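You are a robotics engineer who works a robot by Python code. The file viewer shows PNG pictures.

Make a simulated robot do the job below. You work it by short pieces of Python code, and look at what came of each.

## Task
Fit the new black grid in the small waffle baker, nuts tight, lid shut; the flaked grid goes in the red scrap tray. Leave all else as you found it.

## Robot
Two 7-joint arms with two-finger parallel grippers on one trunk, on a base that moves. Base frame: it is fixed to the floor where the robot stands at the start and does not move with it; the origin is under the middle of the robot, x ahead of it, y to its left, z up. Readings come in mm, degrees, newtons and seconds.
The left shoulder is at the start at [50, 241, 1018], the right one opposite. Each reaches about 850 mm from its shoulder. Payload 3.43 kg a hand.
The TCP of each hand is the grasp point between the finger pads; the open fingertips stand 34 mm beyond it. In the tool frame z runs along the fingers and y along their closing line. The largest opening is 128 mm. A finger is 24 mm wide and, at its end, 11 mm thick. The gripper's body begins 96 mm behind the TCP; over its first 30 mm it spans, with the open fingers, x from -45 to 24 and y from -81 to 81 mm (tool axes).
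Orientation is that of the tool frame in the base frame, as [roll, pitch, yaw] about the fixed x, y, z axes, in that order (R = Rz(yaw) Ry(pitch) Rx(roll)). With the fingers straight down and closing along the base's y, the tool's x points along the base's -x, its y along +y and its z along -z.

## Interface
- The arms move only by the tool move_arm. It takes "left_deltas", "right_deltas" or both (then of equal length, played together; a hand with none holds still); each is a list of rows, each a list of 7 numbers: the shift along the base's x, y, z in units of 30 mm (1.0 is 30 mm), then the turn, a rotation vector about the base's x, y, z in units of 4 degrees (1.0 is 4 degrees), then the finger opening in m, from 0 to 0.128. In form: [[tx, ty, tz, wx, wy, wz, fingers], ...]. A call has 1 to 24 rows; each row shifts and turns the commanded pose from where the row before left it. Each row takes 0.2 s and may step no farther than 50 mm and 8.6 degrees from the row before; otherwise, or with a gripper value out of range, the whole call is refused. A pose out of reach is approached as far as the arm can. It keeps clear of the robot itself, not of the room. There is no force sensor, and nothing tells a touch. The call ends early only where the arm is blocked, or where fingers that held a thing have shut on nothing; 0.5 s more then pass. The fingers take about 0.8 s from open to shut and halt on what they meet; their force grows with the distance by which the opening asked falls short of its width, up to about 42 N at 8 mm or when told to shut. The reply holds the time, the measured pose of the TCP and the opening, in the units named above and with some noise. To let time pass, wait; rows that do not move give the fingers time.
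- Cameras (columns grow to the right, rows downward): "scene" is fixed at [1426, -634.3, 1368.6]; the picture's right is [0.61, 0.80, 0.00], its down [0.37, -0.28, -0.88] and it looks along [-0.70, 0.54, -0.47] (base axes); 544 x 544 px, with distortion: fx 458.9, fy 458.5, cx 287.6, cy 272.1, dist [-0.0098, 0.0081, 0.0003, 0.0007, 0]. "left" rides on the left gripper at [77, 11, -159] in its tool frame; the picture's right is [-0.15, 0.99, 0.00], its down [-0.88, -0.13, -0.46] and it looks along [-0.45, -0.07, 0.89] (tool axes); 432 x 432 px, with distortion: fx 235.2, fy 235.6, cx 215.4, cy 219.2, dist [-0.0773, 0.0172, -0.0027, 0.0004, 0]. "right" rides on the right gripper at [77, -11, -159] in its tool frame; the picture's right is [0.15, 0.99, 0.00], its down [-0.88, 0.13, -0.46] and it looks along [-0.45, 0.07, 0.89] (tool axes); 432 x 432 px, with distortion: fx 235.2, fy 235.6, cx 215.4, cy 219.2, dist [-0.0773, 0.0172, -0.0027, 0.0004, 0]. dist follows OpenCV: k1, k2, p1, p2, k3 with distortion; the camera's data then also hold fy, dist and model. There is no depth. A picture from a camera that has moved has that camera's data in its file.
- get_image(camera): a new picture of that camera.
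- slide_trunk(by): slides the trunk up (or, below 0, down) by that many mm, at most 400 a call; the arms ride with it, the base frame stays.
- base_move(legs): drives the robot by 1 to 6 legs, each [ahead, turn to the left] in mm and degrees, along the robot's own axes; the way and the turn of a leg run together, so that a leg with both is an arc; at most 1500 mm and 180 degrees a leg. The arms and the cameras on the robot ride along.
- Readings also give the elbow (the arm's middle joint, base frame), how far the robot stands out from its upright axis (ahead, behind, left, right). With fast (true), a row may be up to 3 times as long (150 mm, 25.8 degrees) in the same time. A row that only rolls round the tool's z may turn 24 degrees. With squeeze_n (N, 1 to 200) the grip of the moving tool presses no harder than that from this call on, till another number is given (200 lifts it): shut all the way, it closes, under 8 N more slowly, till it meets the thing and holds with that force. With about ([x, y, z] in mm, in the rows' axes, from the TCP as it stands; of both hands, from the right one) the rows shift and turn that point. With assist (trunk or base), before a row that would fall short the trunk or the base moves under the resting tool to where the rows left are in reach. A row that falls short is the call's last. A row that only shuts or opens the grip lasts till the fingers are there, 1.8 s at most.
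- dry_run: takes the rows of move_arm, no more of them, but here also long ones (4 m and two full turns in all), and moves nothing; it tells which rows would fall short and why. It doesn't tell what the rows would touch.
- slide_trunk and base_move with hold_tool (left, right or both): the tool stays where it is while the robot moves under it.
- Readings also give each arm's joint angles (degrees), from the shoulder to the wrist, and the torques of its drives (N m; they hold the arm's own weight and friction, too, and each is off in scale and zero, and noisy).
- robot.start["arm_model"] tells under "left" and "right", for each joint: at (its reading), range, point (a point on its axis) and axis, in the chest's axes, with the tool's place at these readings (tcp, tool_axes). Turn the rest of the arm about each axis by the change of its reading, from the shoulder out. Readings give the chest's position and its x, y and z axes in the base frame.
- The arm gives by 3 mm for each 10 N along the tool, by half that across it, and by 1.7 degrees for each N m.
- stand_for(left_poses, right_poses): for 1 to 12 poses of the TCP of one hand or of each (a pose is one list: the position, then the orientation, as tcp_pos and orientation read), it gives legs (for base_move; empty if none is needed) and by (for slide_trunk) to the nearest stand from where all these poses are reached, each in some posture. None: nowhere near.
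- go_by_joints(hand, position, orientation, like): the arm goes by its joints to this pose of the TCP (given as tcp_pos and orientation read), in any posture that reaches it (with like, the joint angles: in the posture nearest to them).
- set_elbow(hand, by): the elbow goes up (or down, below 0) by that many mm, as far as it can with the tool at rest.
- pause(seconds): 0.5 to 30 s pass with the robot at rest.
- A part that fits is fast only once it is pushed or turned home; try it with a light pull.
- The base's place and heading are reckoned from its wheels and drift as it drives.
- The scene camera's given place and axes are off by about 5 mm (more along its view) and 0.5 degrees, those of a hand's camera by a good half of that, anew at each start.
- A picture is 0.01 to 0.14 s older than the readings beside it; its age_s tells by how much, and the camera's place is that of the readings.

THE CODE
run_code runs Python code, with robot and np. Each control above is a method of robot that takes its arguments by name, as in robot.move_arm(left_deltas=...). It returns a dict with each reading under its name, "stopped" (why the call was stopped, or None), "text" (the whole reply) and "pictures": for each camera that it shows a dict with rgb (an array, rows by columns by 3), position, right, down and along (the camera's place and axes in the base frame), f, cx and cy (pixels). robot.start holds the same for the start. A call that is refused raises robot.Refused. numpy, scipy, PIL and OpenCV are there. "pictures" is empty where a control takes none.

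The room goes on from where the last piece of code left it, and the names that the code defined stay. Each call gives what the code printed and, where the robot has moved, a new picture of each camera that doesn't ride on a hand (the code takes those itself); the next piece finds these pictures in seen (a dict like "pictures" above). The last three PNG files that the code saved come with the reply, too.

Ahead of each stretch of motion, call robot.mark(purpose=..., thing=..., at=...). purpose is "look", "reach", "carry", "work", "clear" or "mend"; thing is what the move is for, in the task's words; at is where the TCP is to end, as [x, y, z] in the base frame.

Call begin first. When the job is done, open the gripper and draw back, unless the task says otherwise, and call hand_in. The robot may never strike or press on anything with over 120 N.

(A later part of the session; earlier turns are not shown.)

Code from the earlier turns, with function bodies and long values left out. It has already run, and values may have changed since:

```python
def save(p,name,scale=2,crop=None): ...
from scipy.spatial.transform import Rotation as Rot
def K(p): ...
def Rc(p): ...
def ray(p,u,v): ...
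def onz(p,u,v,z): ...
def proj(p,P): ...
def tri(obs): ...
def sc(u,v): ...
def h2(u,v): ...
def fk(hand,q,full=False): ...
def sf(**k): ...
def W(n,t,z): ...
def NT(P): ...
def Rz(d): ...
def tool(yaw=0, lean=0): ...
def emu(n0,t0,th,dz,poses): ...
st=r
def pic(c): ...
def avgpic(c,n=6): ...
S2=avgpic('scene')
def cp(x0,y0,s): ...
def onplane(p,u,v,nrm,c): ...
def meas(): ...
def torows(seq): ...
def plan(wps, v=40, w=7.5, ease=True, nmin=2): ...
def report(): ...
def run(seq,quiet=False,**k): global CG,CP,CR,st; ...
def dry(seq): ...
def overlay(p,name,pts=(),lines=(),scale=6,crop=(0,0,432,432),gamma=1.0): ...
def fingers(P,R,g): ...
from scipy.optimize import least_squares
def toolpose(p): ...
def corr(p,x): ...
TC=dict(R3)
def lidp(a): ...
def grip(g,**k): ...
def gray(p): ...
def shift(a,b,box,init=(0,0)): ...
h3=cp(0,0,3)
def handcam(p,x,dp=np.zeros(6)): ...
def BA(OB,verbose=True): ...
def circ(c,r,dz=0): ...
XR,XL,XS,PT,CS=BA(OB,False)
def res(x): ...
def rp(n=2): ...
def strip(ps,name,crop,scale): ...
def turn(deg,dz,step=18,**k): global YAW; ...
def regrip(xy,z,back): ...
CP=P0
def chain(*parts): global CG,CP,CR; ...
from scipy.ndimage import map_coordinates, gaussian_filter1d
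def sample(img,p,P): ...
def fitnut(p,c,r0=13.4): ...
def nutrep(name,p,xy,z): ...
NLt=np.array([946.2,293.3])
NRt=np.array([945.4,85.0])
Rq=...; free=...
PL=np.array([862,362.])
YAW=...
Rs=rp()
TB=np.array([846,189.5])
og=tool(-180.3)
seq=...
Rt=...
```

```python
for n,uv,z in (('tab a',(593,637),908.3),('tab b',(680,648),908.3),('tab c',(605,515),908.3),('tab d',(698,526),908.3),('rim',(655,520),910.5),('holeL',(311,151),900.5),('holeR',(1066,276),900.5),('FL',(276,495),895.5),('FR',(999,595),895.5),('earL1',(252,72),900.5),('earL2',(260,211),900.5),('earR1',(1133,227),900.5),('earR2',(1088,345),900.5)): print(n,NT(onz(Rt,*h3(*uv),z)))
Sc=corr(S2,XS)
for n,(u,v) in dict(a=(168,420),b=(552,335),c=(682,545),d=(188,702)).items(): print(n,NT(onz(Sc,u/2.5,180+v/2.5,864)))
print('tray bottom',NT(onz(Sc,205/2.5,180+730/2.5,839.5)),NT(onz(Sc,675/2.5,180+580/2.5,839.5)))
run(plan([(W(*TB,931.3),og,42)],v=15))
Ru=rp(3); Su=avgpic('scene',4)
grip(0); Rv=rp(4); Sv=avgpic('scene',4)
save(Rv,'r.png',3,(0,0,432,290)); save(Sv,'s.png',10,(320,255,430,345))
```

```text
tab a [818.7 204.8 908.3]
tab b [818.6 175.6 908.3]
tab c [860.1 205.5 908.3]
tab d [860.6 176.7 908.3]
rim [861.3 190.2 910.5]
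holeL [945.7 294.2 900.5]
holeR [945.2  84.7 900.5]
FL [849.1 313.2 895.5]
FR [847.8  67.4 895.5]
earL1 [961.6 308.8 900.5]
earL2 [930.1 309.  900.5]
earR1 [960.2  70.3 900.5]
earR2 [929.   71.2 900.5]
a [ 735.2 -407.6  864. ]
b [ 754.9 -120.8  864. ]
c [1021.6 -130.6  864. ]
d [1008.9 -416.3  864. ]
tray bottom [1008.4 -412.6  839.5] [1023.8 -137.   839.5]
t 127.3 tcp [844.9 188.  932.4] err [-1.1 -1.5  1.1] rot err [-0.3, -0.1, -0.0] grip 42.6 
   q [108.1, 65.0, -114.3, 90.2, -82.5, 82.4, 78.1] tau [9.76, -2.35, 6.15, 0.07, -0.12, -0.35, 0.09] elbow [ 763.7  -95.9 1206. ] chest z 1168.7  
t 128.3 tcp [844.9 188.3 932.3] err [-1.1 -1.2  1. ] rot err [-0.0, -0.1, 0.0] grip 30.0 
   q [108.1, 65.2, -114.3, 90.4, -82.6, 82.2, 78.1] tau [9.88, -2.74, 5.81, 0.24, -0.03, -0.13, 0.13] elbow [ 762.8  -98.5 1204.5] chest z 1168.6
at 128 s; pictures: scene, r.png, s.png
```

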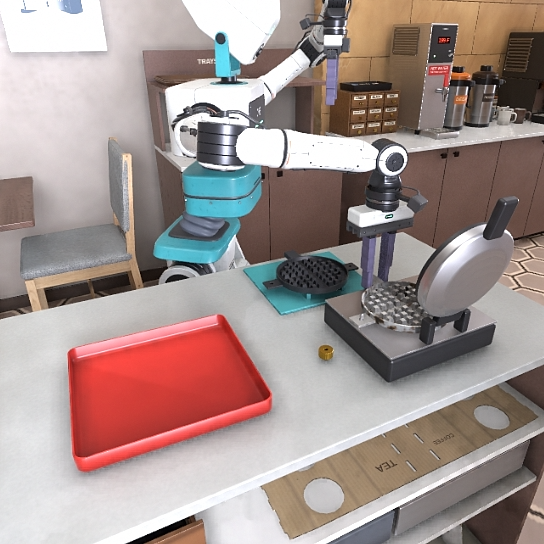

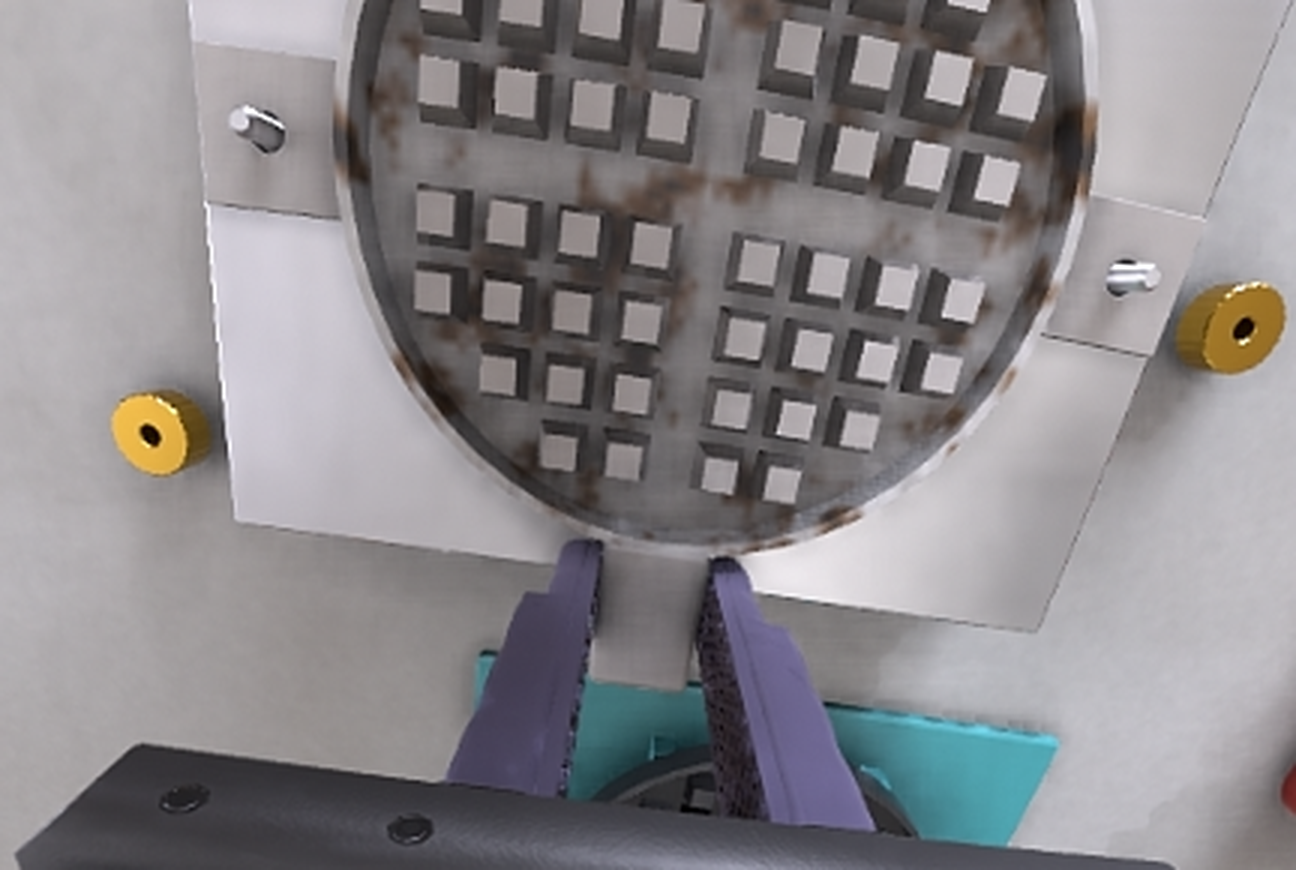

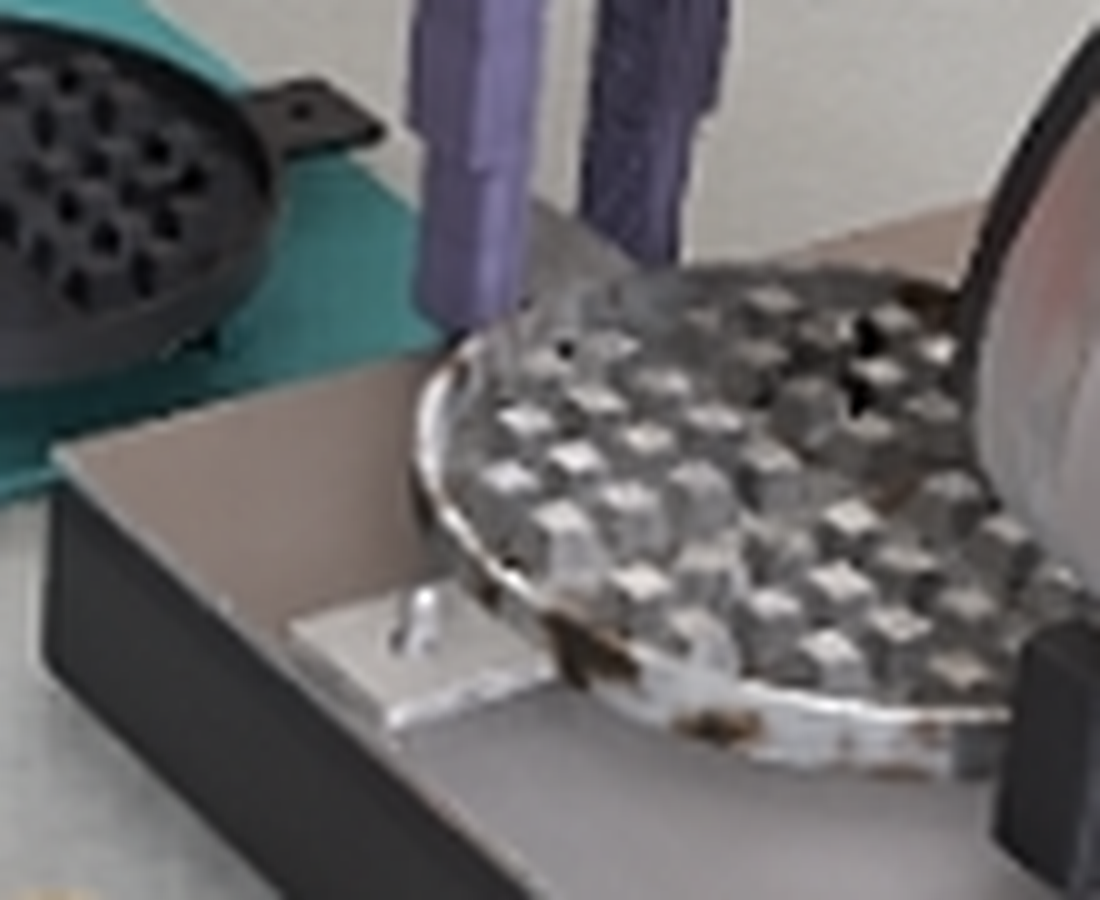

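```python
TRAY=np.array([793,-268.])
robot.mark(purpose='carry',thing='flaked grid',at=W(*TRAY,878).tolist())
run([(W(*TB,z),og,0) for z in (934,939,945,951,956,958)])
Rw=rp(3); Sw=avgpic('scene',4)
save(Rw,'r.png',3,(0,0,432,290)); save(Sw,'s.png',10,(320,255,440,345))
```

```text
t 129.8 tcp [844.4 189.3 957.2] err [-1.6 -0.2 -0.8] rot err [-0.1, 0.1, -0.1] grip 30.0 
   q [112.6, 64.9, -115.5, 90.5, -80.6, 85.2, 78.1] tau [12.73, -3.27, 8.21, -0.39, -0.32, -0.14, 0.11] elbow [ 763.7 -101.9 1217. ] chest z 1168.1
at 130 s; pictures: scene, r.png, s.png
```

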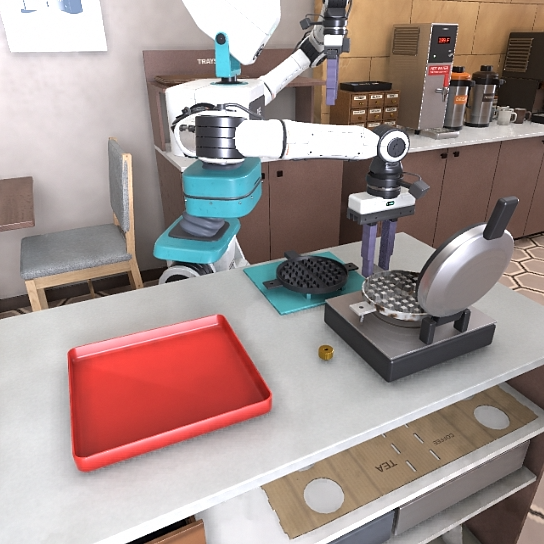

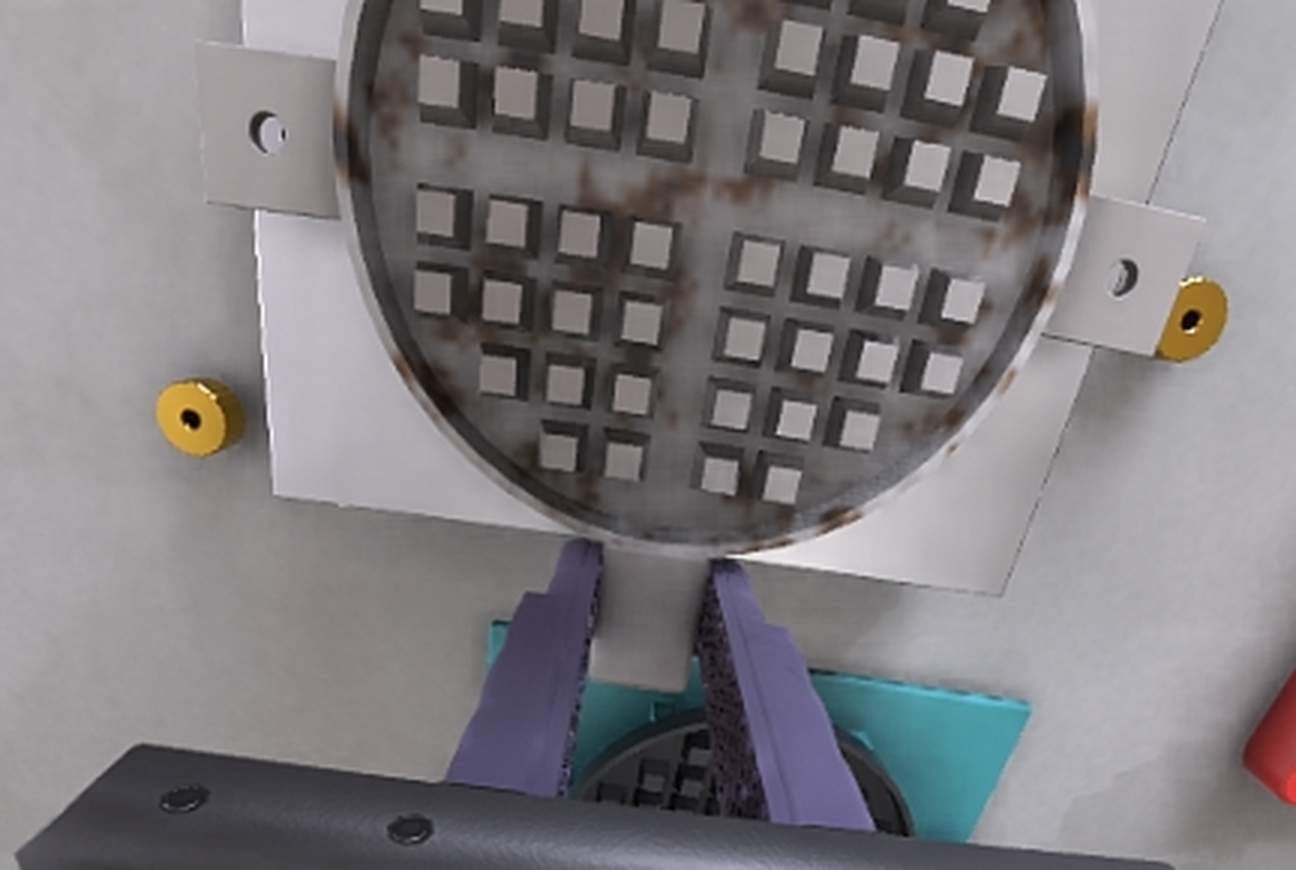

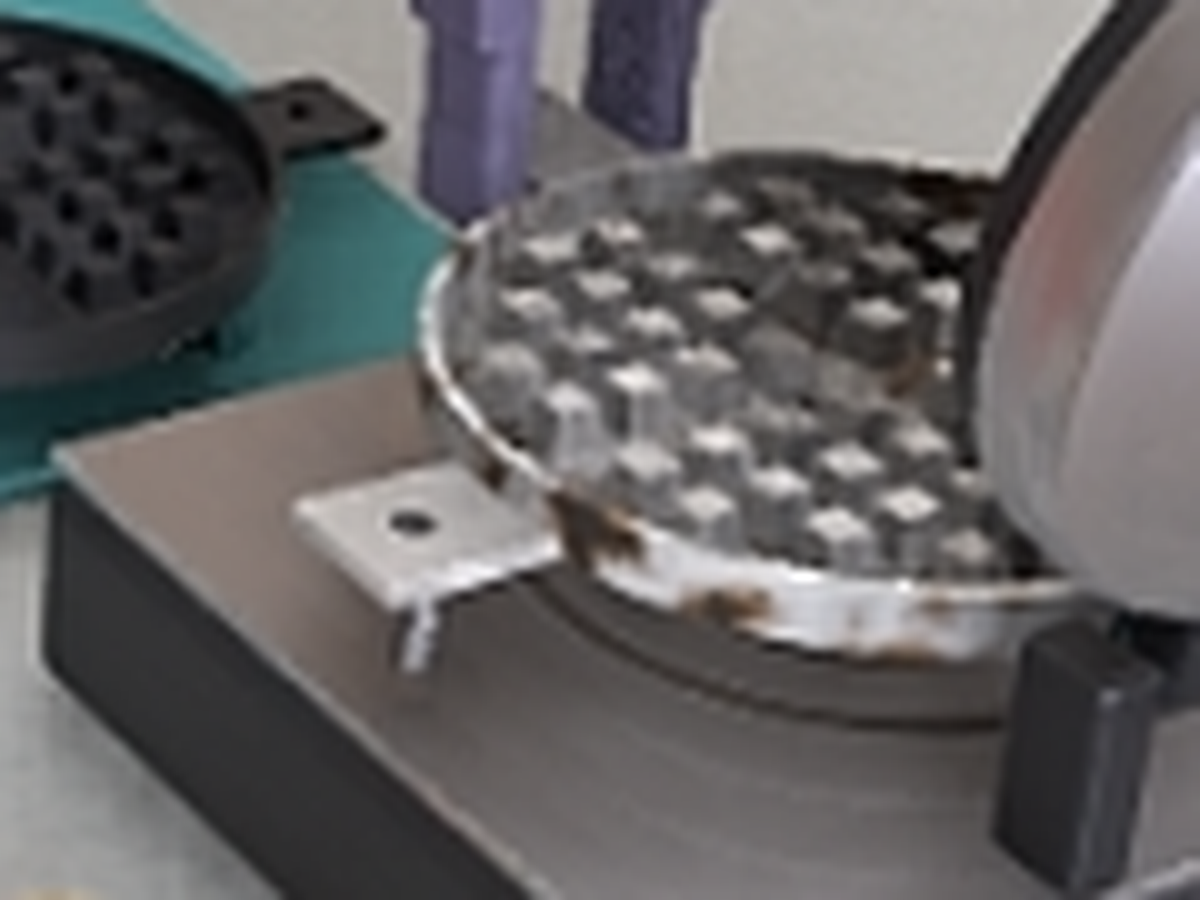

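```python
TRAY=np.array([800,-264.]); ot=tool(-183)
seq=plan([(W(822,183,968),og,0),(W(800,130,978),og,0),(W(800,-170,972),ot,0),(W(800,-252,945),ot,0),(W(*TRAY,912),ot,0)],v=33)
print(len(seq))
if dry(seq+[(W(*TRAY,876),ot,0)]):
    run(seq); Rx=rp(3); Sx=avgpic('scene',4); save(Rx,'r.png',3,(0,0,432,290)); save(Sx,'s.png',4.5,(50,270,300,490))
```

```text
17
every row is in reach
t 133.8 tcp [ 800.8 -263.3  911.7] err [ 0.8  0.7 -0.3] rot err [-0.19, 0.11, 0.1] grip 30.0 
   q [95.6, 137.7, -94.5, 105.5, -94.3, 90.6, 25.6] tau [-3.33, -0.74, 8.73, 1.66, -0.15, -0.39, 0.16] elbow [ 514.4 -360.3 1146.2] chest z 1168.3
at 134 s; pictures: scene, r.png, s.png
```

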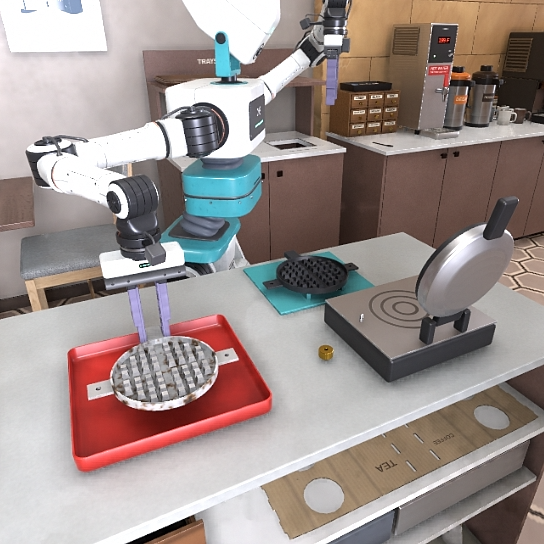

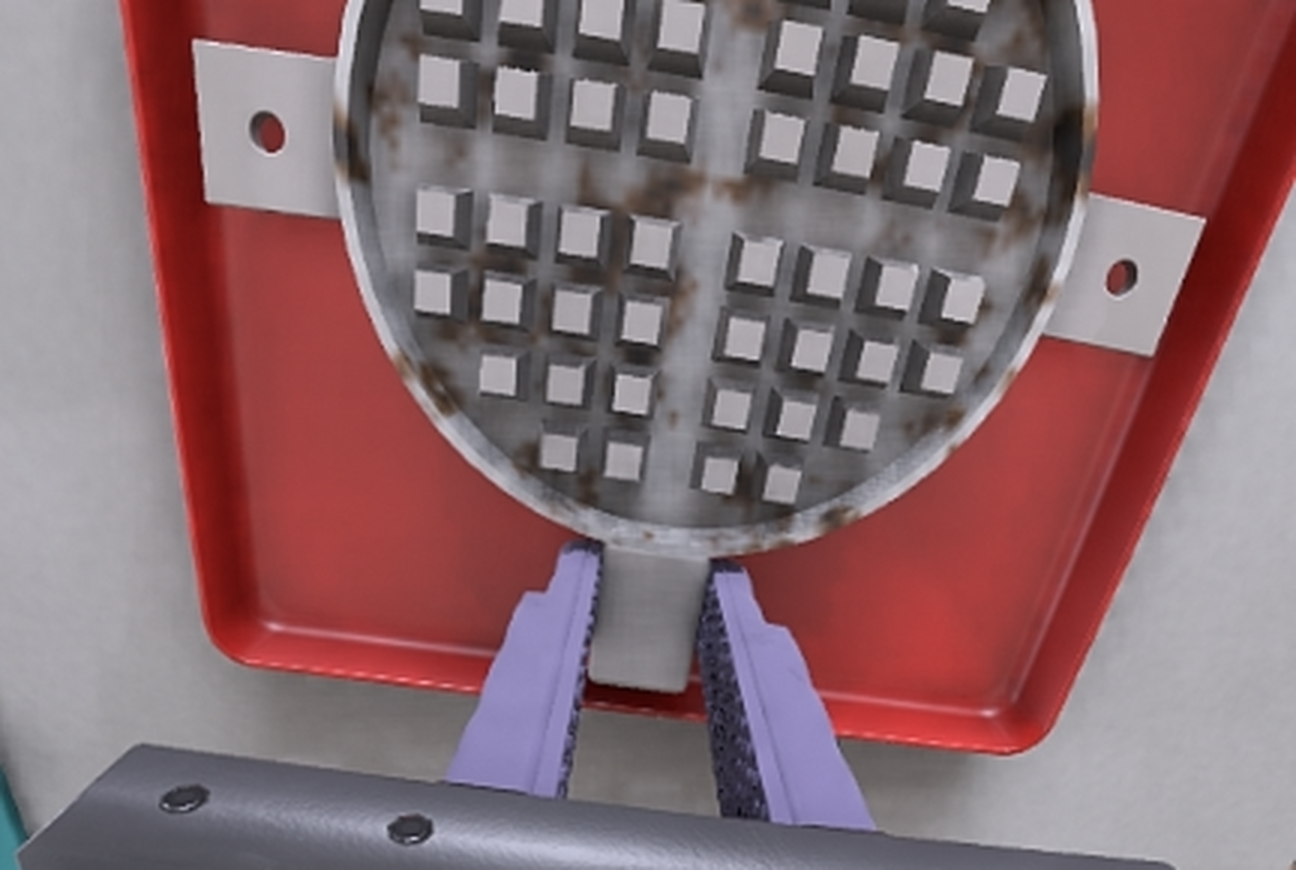

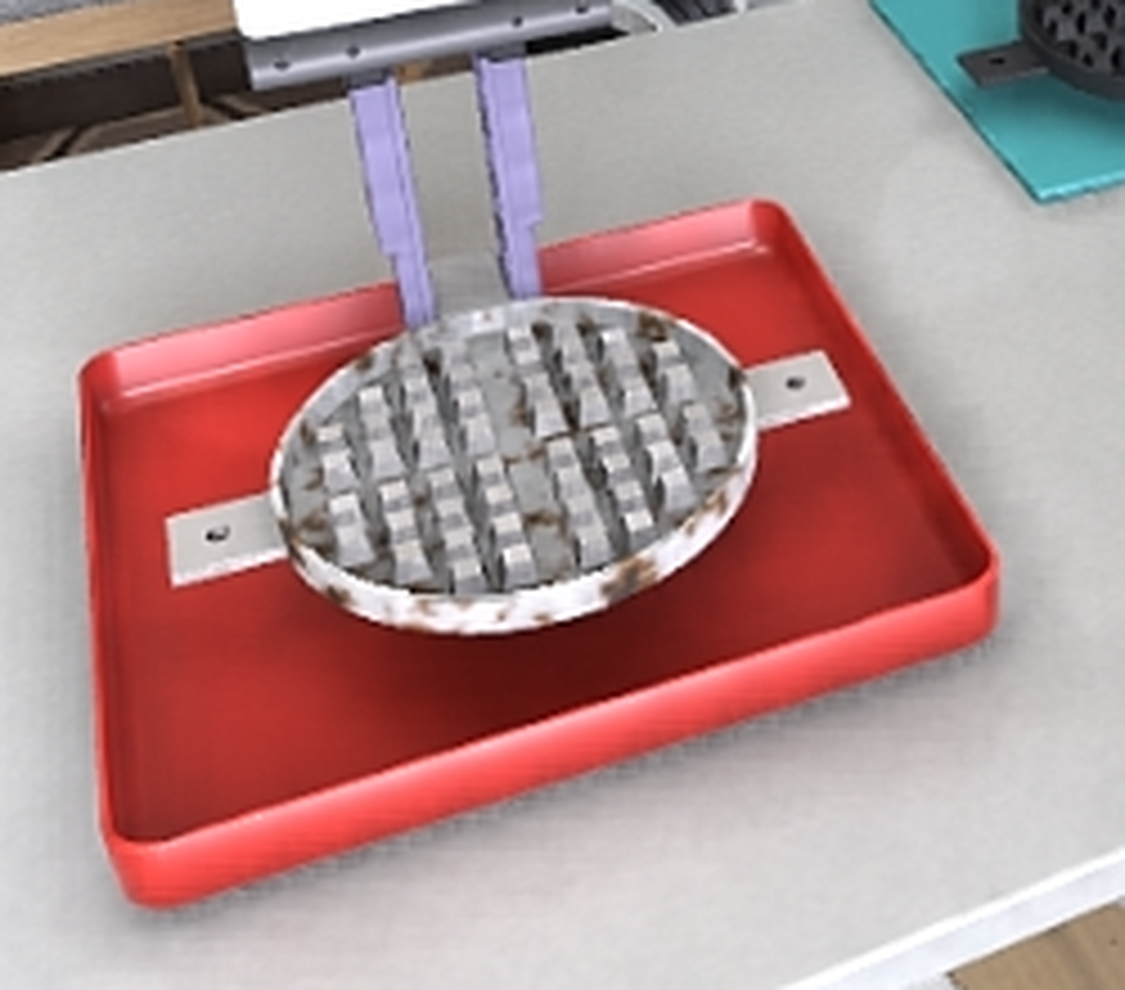

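```python
for uv in ((147,200),(200,600),(1290,200),(1080,660)): print(NT(onz(Rx,*h3(*uv),864)))
run([(W(*TRAY,z),ot,0) for z in (906,896,887,881,877.5)])
Ry=rp(2); save(Ry,'r.png',2,(0,0,432,290))
NB=np.array([590.8,131.0]); on=tool(-181.85); ZB=896.8
seq=plan([(W(*TRAY,915),ot,48),(W(780,-200,950),ot,48),(W(680,60,955),on,48),(W(605,125,945),on,48),(W(*NB,925),on,48)])
print(len(seq)); dry(seq+[(W(*NB,ZB),on,48),(W(*NB,ZB+15),on,48),(W(620,140,950),on,48),(W(800,180,970),og,48)])
```

```text
[ 891.1 -123.5  864. ]
[ 778.4 -118.   864. ]
[ 920.4 -420.8  864. ]
[ 783.8 -412.2  864. ]
t 135.0 tcp [ 799.1 -263.2  877.6] err [-0.9  0.8  0.1] rot err [-0.01, -0.2, 0.1] grip 30.0 
   q [96.5, 137.9, -100.6, 104.9, -96.3, 85.1, 25.3] tau [-3.16, -0.28, 6.63, 1.91, -0.17, -0.43, 0.04] elbow [ 514.8 -357.8 1143. ] chest z 1168.4  
15
every row is in reach
at 135 s; pictures: scene, r.png
```

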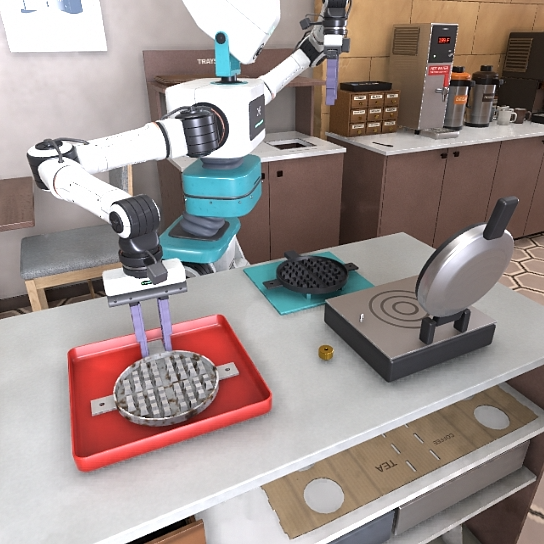

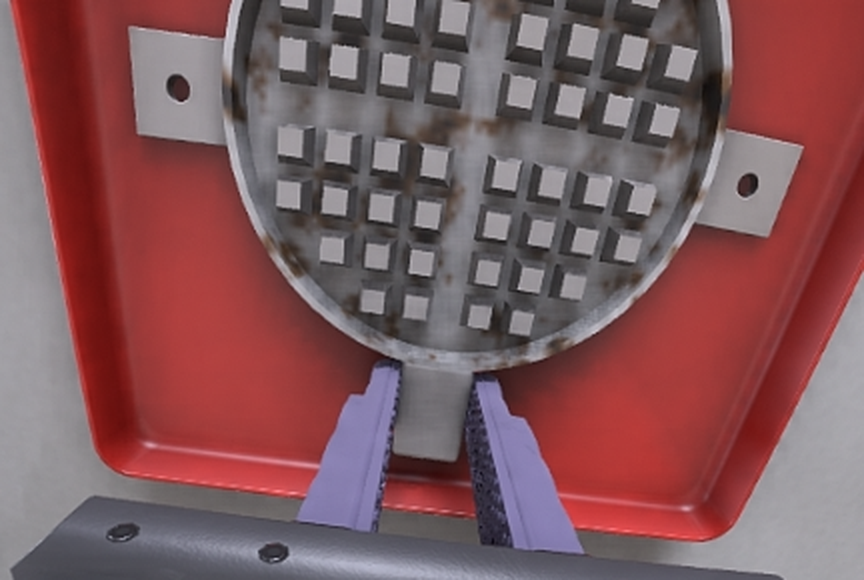

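```python
robot.mark(purpose='clear',thing='flaked grid',at=W(*TRAY,915).tolist())
grip(48); Rz_=rp(1); print('settle',shift(Ry,Rz_,(55,5,200,90)),shift(Ry,Rz_,(260,40,410,130)))
seq=plan([(W(*TRAY,915),ot,48),(W(780,-200,950),ot,48),(W(680,60,955),on,48),(W(605,125,945),on,48),(W(*NB,925),on,48)])
robot.mark(purpose='reach',thing='new black grid',at=W(*NB,ZB).tolist())
run(seq); RA=rp(4); SA=avgpic('scene',4); overlay(RA,'r.png',pts=[PT['holeL'],PT['holeR']],scale=3,crop=(0,0,432,290),gamma=.6); save(SA,'s.png',8,(235,225,385,325))
```

```text
t 136.2 tcp [ 798.9 -263.4  877.4] err [-1.1  0.6 -0.1] rot err [-0.0, -0.1, 0.3] grip 47.7 
   q [96.4, 137.8, -100.6, 104.7, -96.3, 85.1, 25.2] tau [-3.59, -0.99, 5.46, 1.62, -0.13, -0.35, 0.17] elbow [ 514.8 -357.8 1143. ] chest z 1169.0  
settle [-0.19, -0.38, 1.0] [-0.1, -0.21, 1.0]
t 139.7 tcp [587.7 131.9 922.8] err [-3.1  0.9 -2.2] rot err [-0.1, 0.0, -0.15] grip 47.7 
   q [89.4, 69.2, -91.8, 143.5, -91.8, 89.0, 130.9] tau [7.2, 0.7, 4.92, 1.44, -0.01, -0.2, 0.08] elbow [ 761.8 -113.2 1165.3] chest z 1167.1
at 140 s; pictures: scene, r.png, s.png
```

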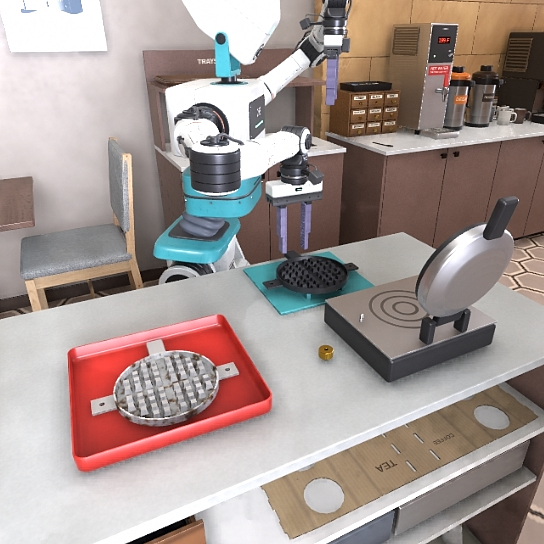

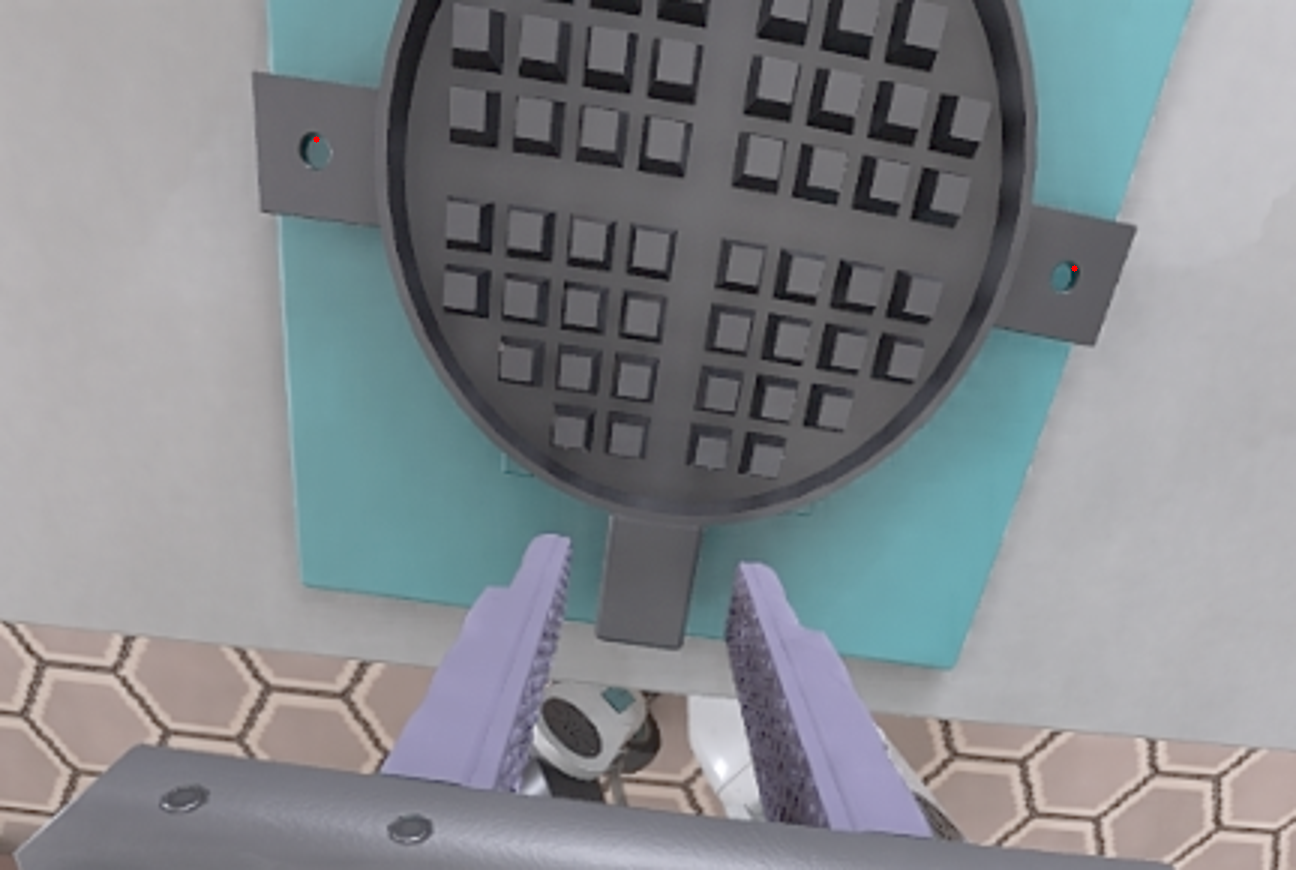

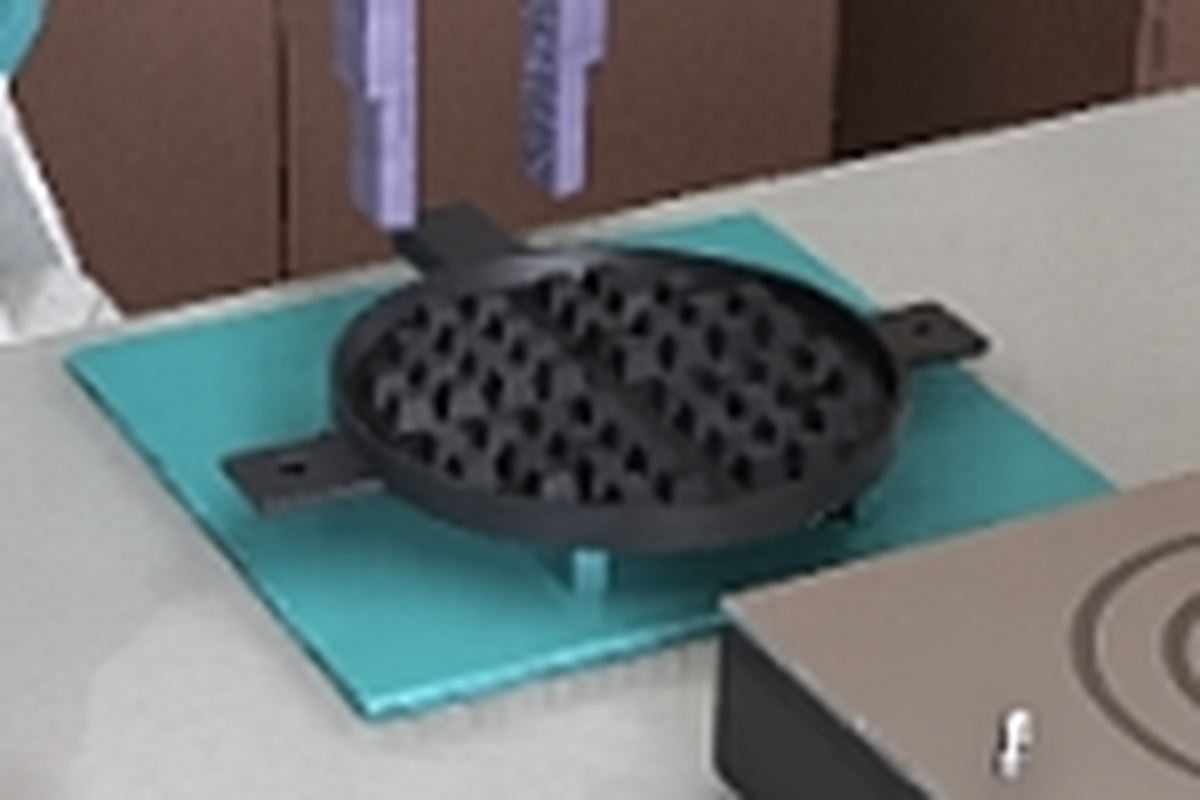

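```python
TCc=corr(TC,XR)
def toolcam(p): q=dict(TCc); q['rgb']=p['rgb']; return q
def gmodel(ew=15.7,el=119.5,hr=4.2,hs=104,rr=85,holes=True):
    # grid frame as the tool's: x to the hinge, y along the ears, z down; origin between the holes at ear top
    P=[];N=[];T=[]
    for s in (-1,1):
        for x in np.linspace(-12,12,12): P.append([x,s*el,0]);N.append([0,s,0]);T.append('end')
        for y in np.linspace(95,116,12):
            for q in (-1,1): P.append([q*ew,s*y,0]);N.append([q,0,0]);T.append('side')
        if holes:
            for a in np.linspace(0,2*np.pi,24,endpoint=False): P.append([hr*np.cos(a),s*hs+hr*np.sin(a),0]);N.append([-np.cos(a),-np.sin(a),0]);T.append('hole%d'%s)
        for a in np.radians(np.r_[np.linspace(106,150,16),np.linspace(75,78,2)]): P.append([rr*np.cos(a),s*rr*np.sin(a),-10]);N.append([np.cos(a),s*np.sin(a),0]);T.append('rim')
    for y in np.linspace(-10,10,8): P.append([-127.5,y,-7.5]);N.append([-1,0,0]);T.append('tab')
    return np.array(P,float),np.array(N,float),np.array(T)
def fitgrid(p,x0,verbose=True,**mk):
    q=toolcam(p); P,N,T=gmodel(**mk); x=np.array(x0,float); a=p['rgb'].astype(float)
    for rng in (3,2,1.5,1.5):
        R=Rot.from_rotvec(np.radians(x[3:])); rr=np.linspace(-rng,rng,41); Q=R.apply(P)+x[:3]; Nn=R.apply(N); pts=Q[:,None]+Nn[:,None]*rr[None,:,None]
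        pr=np.stack([sample(a[...,c],q,pts) for c in range(3)],-1); g=np.linalg.norm(gaussian_filter1d(pr,2,axis=1,order=1),axis=2); gm=g.max(1)/(rr[1]-rr[0])
        g=np.clip(g-.5*g.max(1,keepdims=True),0,None); e=(g*rr).sum(1)/(g.sum(1)+1e-9); E=Q+Nn*e[:,None]; uv=proj(q,E)
        tg=proj(q,E+np.cross(Nn,R.apply([0,0,1]))*.1)-uv; n2=np.c_[-tg[:,1],tg[:,0]]; n2/=np.linalg.norm(n2,axis=1)[:,None]; wt=np.clip(gm/25,0,1)
        f=lambda y:np.r_[wt*((proj(q,Rot.from_rotvec(np.radians(y[3:])).apply(P)+y[:3])-uv)*n2).sum(1),y[3:5]*.5]
        s=least_squares(f,x,loss='cauchy',f_scale=.25); x=s.x
    if verbose: print('grid in tool',np.round(x,2).tolist(),{k:round(float(np.median(e[T==k])),2) for k in sorted(set(T))},'mad %.2f'%np.median(abs(s.fun)))
    return x
gx=fitgrid(Rx,[100.5,0,31.5,0,0,0]); gv=fitgrid(Rv,[100.5,0,31.5,0,0,0],holes=False); gt=fitgrid(Rt,[100.5,0,59.5,0,0,0],holes=False); gA=fitgrid(RA,[100.5,0,59.5,0,0,0])
for p,g in ((Rv,gv),(Rt,gt),(RA,gA)):
    P,R=toolpose(p); print(NT(P+R.apply(g[:3])),np.round(NT(np.degrees((R*Rot.from_rotvec(np.radians(g[3:]))*tool(-180).inv()).as_rotvec())),2).tolist())
```

```text
grid in tool [99.92, -0.34, 31.74, -0.07, 1.32, -0.12] {np.str_('end'): 0.25, np.str_('hole-1'): 0.12, np.str_('hole1'): 0.21, np.str_('rim'): -0.47, np.str_('side'): 0.16, np.str_('tab'): 0.38} mad 0.21
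grid in tool [99.58, 0.33, 31.27, 0.52, 1.37, -0.26] {np.str_('end'): 0.13, np.str_('rim'): -0.52, np.str_('side'): 0.12, np.str_('tab'): 0.23} mad 0.31
grid in tool [100.21, -0.54, 59.1, 0.74, 1.61, -0.16] {np.str_('end'): 0.15, np.str_('rim'): -0.51, np.str_('side'): 0.06, np.str_('tab'): 0.17} mad 0.25
grid in tool [100.47, 0.0, 58.49, 0.61, 0.28, -0.18] {np.str_('end'): 0.01, np.str_('hole-1'): 0.07, np.str_('hole1'): 0.3, np.str_('rim'): -0.23, np.str_('side'): 0.24, np.str_('tab'): 0.21} mad 0.24
[944.6 187.4 901.2] [0.52, -1.47, -0.04]
[945.  189.1 900.5] [0.64, -1.51, -0.23]
[688.1 128.3 864.3] [0.5, -0.29, -1.82]
at 140 s; pictures: none, as the robot has not moved
```

```python
NB=np.array([589.8,131.3]); ZB=896.0
ok=run(plan([(W(*NB,ZB),on,42)],v=15)); RB=rp(3); gB=fitgrid(RB,[100.5,0,31.5,0,0,0])
if ok and abs(gB[0]-100)<2.5 and abs(gB[1])<2 and abs(gB[2]-31.2)<2:
    grip(0); RC=rp(3); gC=fitgrid(RC,gB); overlay(RC,'r.png',scale=3,crop=(0,0,432,290),gamma=.6)
```

```text
t 140.8 tcp [587.8 131.9 895.7] err [-2.   0.6 -0.3] rot err [-0.1, 0.1, -0.25] grip 42.6 
   q [85.1, 68.7, -94.5, 143.0, -98.1, 86.1, 131.3] tau [7.3, 0.91, 4.71, 2.15, -0.09, -0.15, 0.15] elbow [ 762.9 -111.3 1156.9] chest z 1167.1  
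grid in tool [101.85, 0.58, 30.35, 0.5, 0.55, -0.21] {np.str_('end'): 0.11, np.str_('hole-1'): 0.15, np.str_('hole1'): 0.26, np.str_('rim'): -0.25, np.str_('side'): 0.19, np.str_('tab'): 0.31} mad 0.31
t 141.6 tcp [587.7 131.9 895.8] err [-2.1  0.6 -0.2] rot err [-0.1, 0.1, -0.15] grip 29.8 
   q [85.1, 68.7, -94.5, 143.0, -98.1, 86.1, 131.3] tau [7.2, 1.24, 4.61, 2.09, -0.11, -0.18, 0.12] elbow [ 762.9 -111.3 1156.9] chest z 1167.1  
grid in tool [101.99, 0.48, 30.43, 0.6, 0.52, 0.03] {np.str_('end'): 0.09, np.str_('hole-1'): 0.04, np.str_('hole1'): 0.37, np.str_('rim'): -0.28, np.str_('side'): 0.23, np.str_('tab'): 0.25} mad 0.27
at 142 s; pictures: scene, r.png
```

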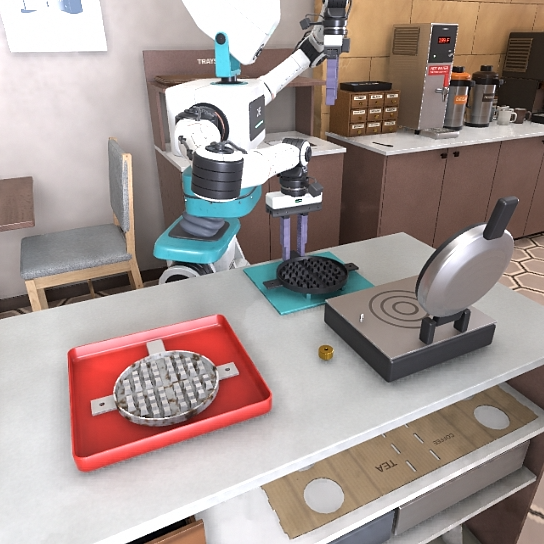

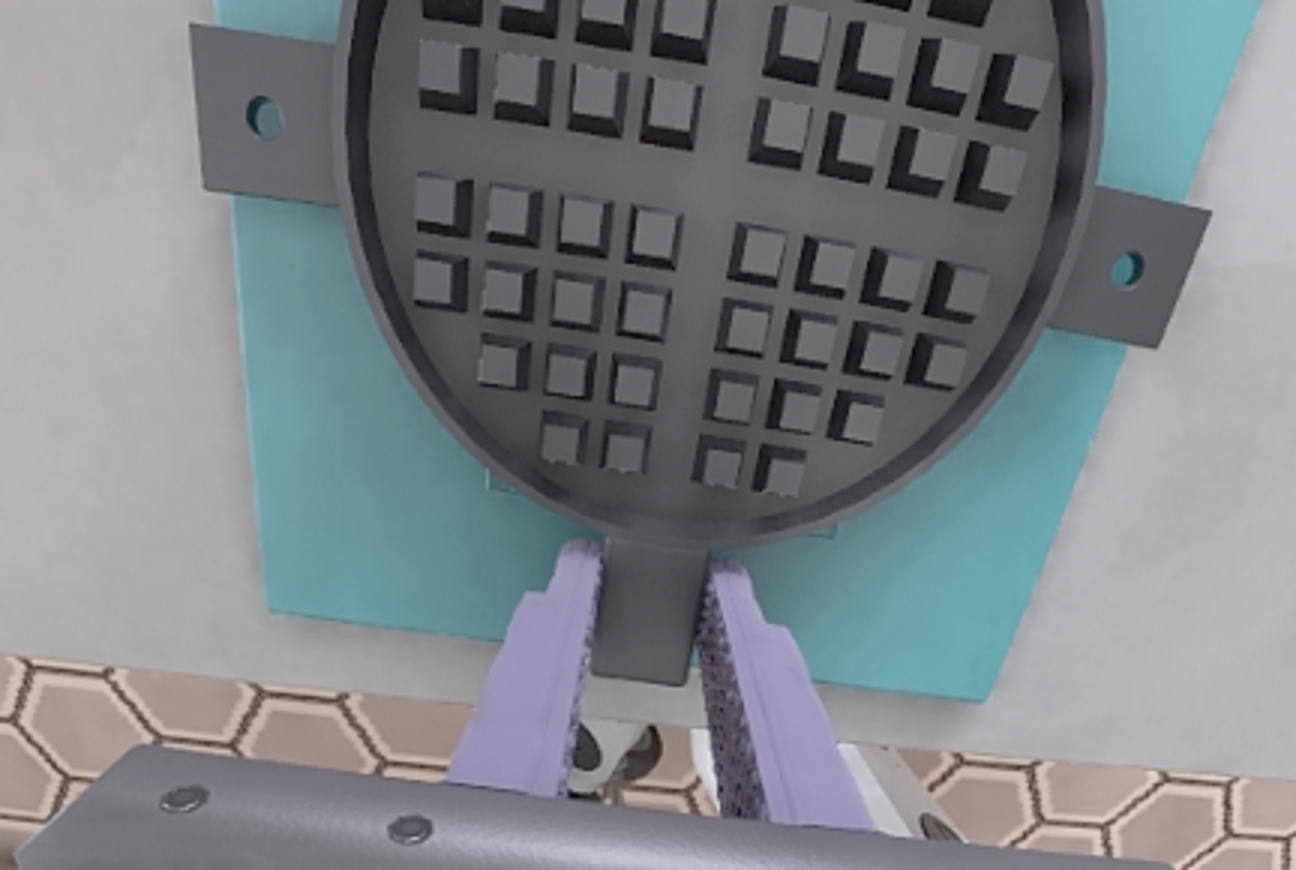

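```python
og=tool(-180.2)
seq=plan([(W(594,133,922),on,0),(W(625,145,962),on,0),(W(770,186,970),og,0),(W(821,189.7,960),og,0)],v=28)
print(len(seq))
if dry(seq):
    robot.mark(purpose='carry',thing='new black grid',at=W(844,189.5,931).tolist())
    run(seq); RD=rp(4); SD=avgpic('scene',4); gD=fitgrid(RD,gC)
    ST=[W(*NRt,913.5),W(946,293,913.5)]
    overlay(RD,'r.png',lines=[circ(s,2.2) for s in ST],scale=3,crop=(0,0,432,290),gamma=.8); save(SD,'s.png',10,(320,255,440,345))
    overlay(Rv,'r2.png',lines=[circ(s,2.2) for s in ST],scale=4,crop=(60,10,410,130))
```

```text
12
every row is in reach
t 144.5 tcp [821.3 190.6 959.2] err [ 0.3  0.9 -0.8] rot err [-0.4, 0.5, 0.2] grip 29.8 
   q [92.1, 67.2, -87.8, 95.0, -88.2, 94.5, 82.6] tau [12.57, 0.41, 8.06, 1.08, -0.49, -0.22, 0.18] elbow [ 761.7 -103.  1174.2] chest z 1167.1  
grid in tool [102.05, 0.38, 30.53, 0.56, 0.51, 0.03] {np.str_('end'): 0.17, np.str_('hole-1'): 0.13, np.str_('hole1'): 0.18, np.str_('rim'): -0.48, np.str_('side'): 0.31, np.str_('tab'): 0.29} mad 0.34
at 144 s; pictures: scene, r.png, s.png, r2.png
```

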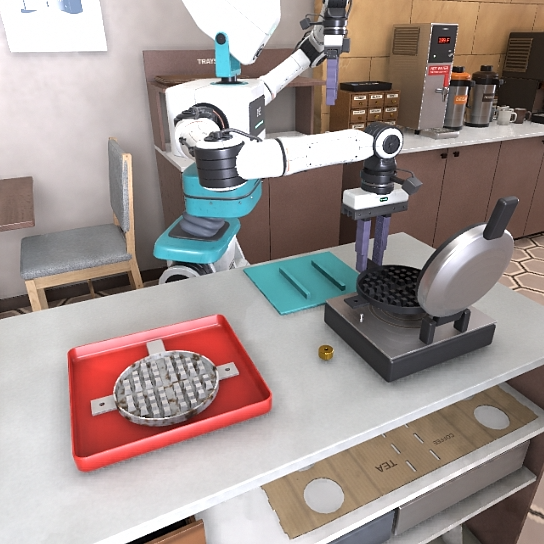

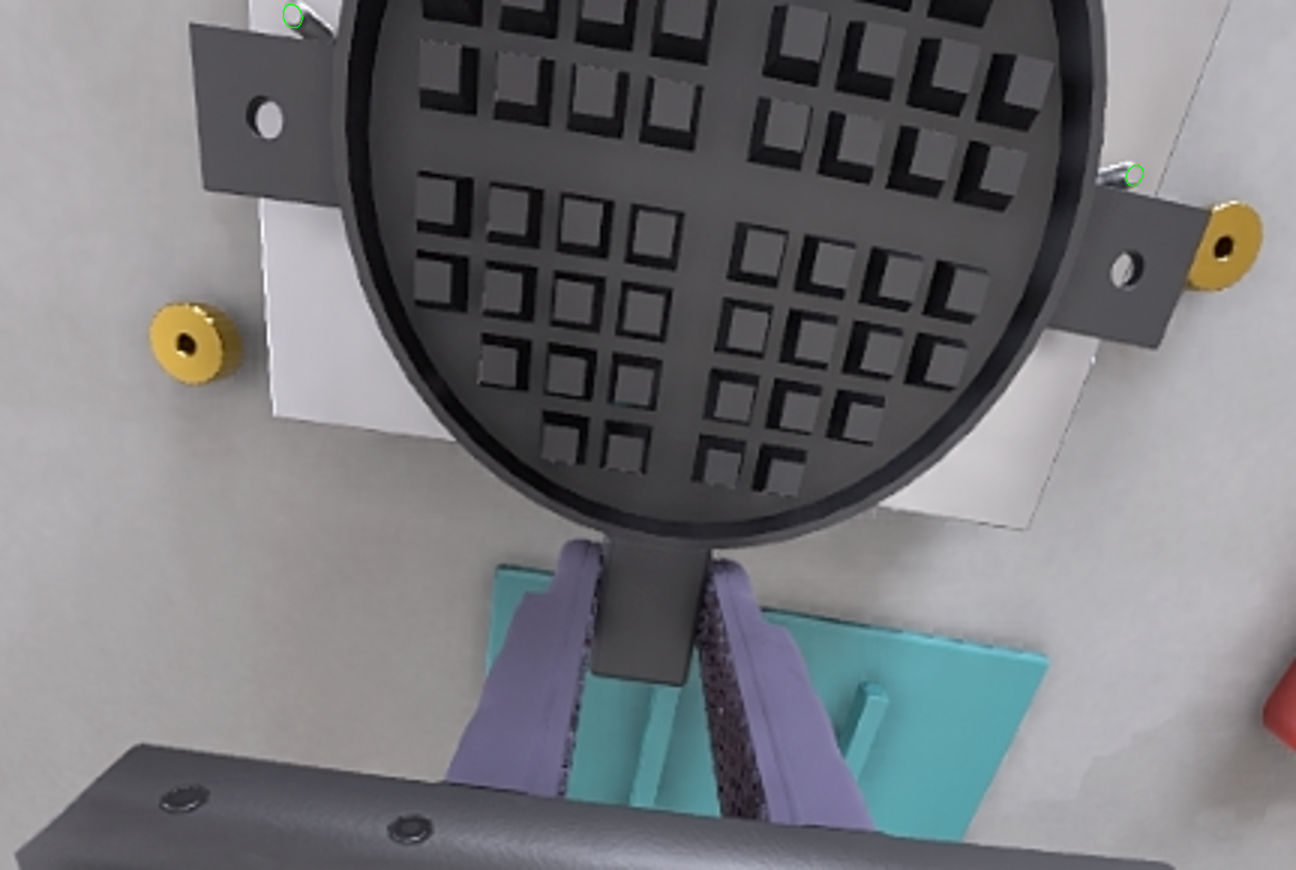

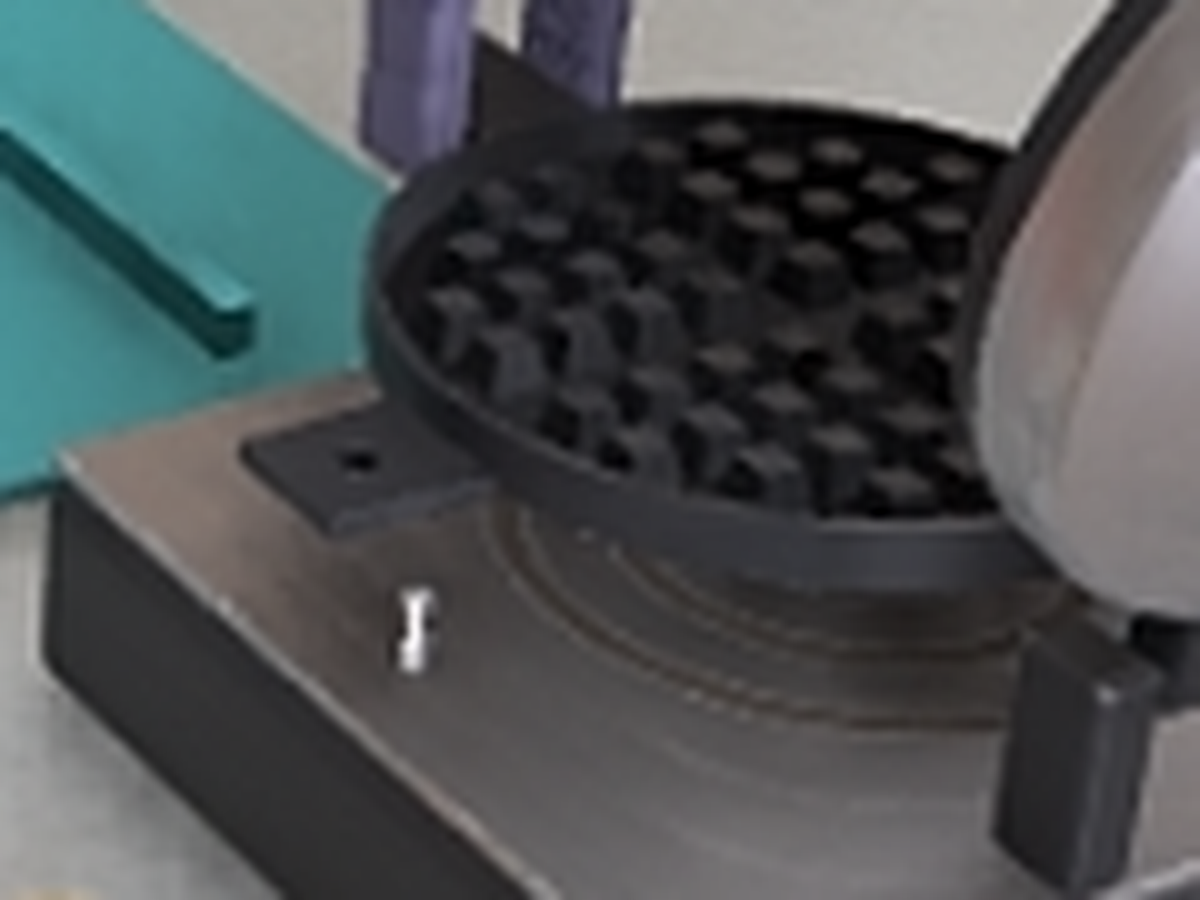

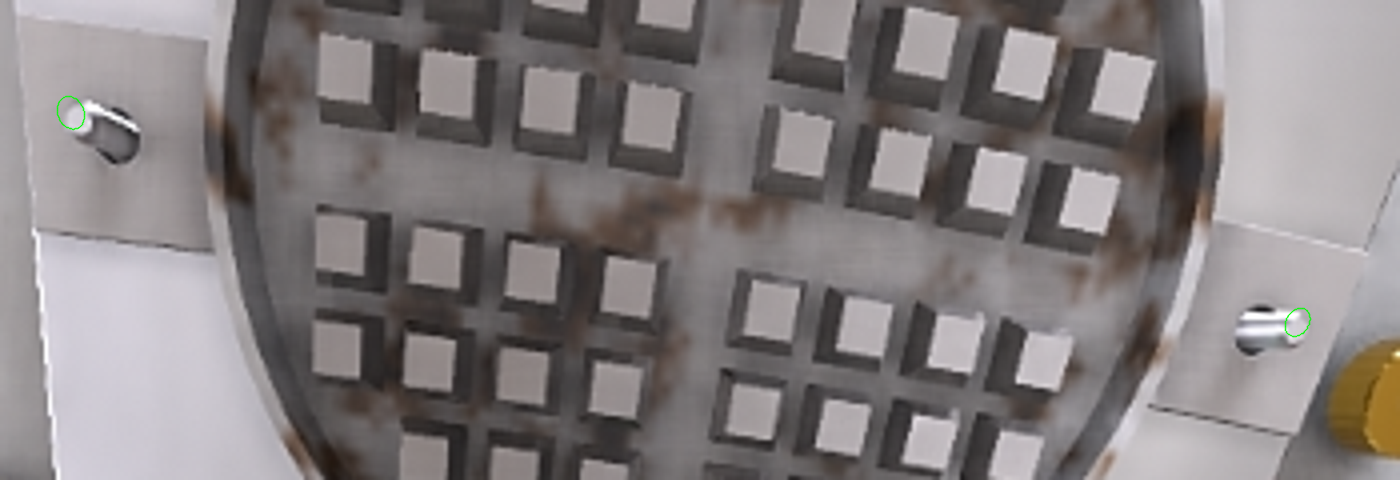

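```python
def holes(p,g):
    P,R=toolpose(p); Rg=Rot.from_rotvec(np.radians(g[3:])); return [P+R.apply(g[:3]+Rg.apply([0,s*104,0])) for s in (1,-1)]
H=holes(RD,gD); print([NT(h) for h in H])
ST=[W(*NRt,913),W(946,293,913)]
ls=[circ(s,2.2) for s in ST]+[circ(s,3,-17.5) for s in ST]+[circ(h,4.2) for h in H]
overlay(RD,'r.png',lines=ls,scale=16,crop=(70,0,125,55),gamma=.8); overlay(RD,'r2.png',lines=ls,scale=16,crop=(350,45,405,100),gamma=.8)
```

```text
[array([923. ,  86. , 927.5]), array([923.1, 294. , 928.1])]
at 144 s; pictures: r.png, r2.png
```

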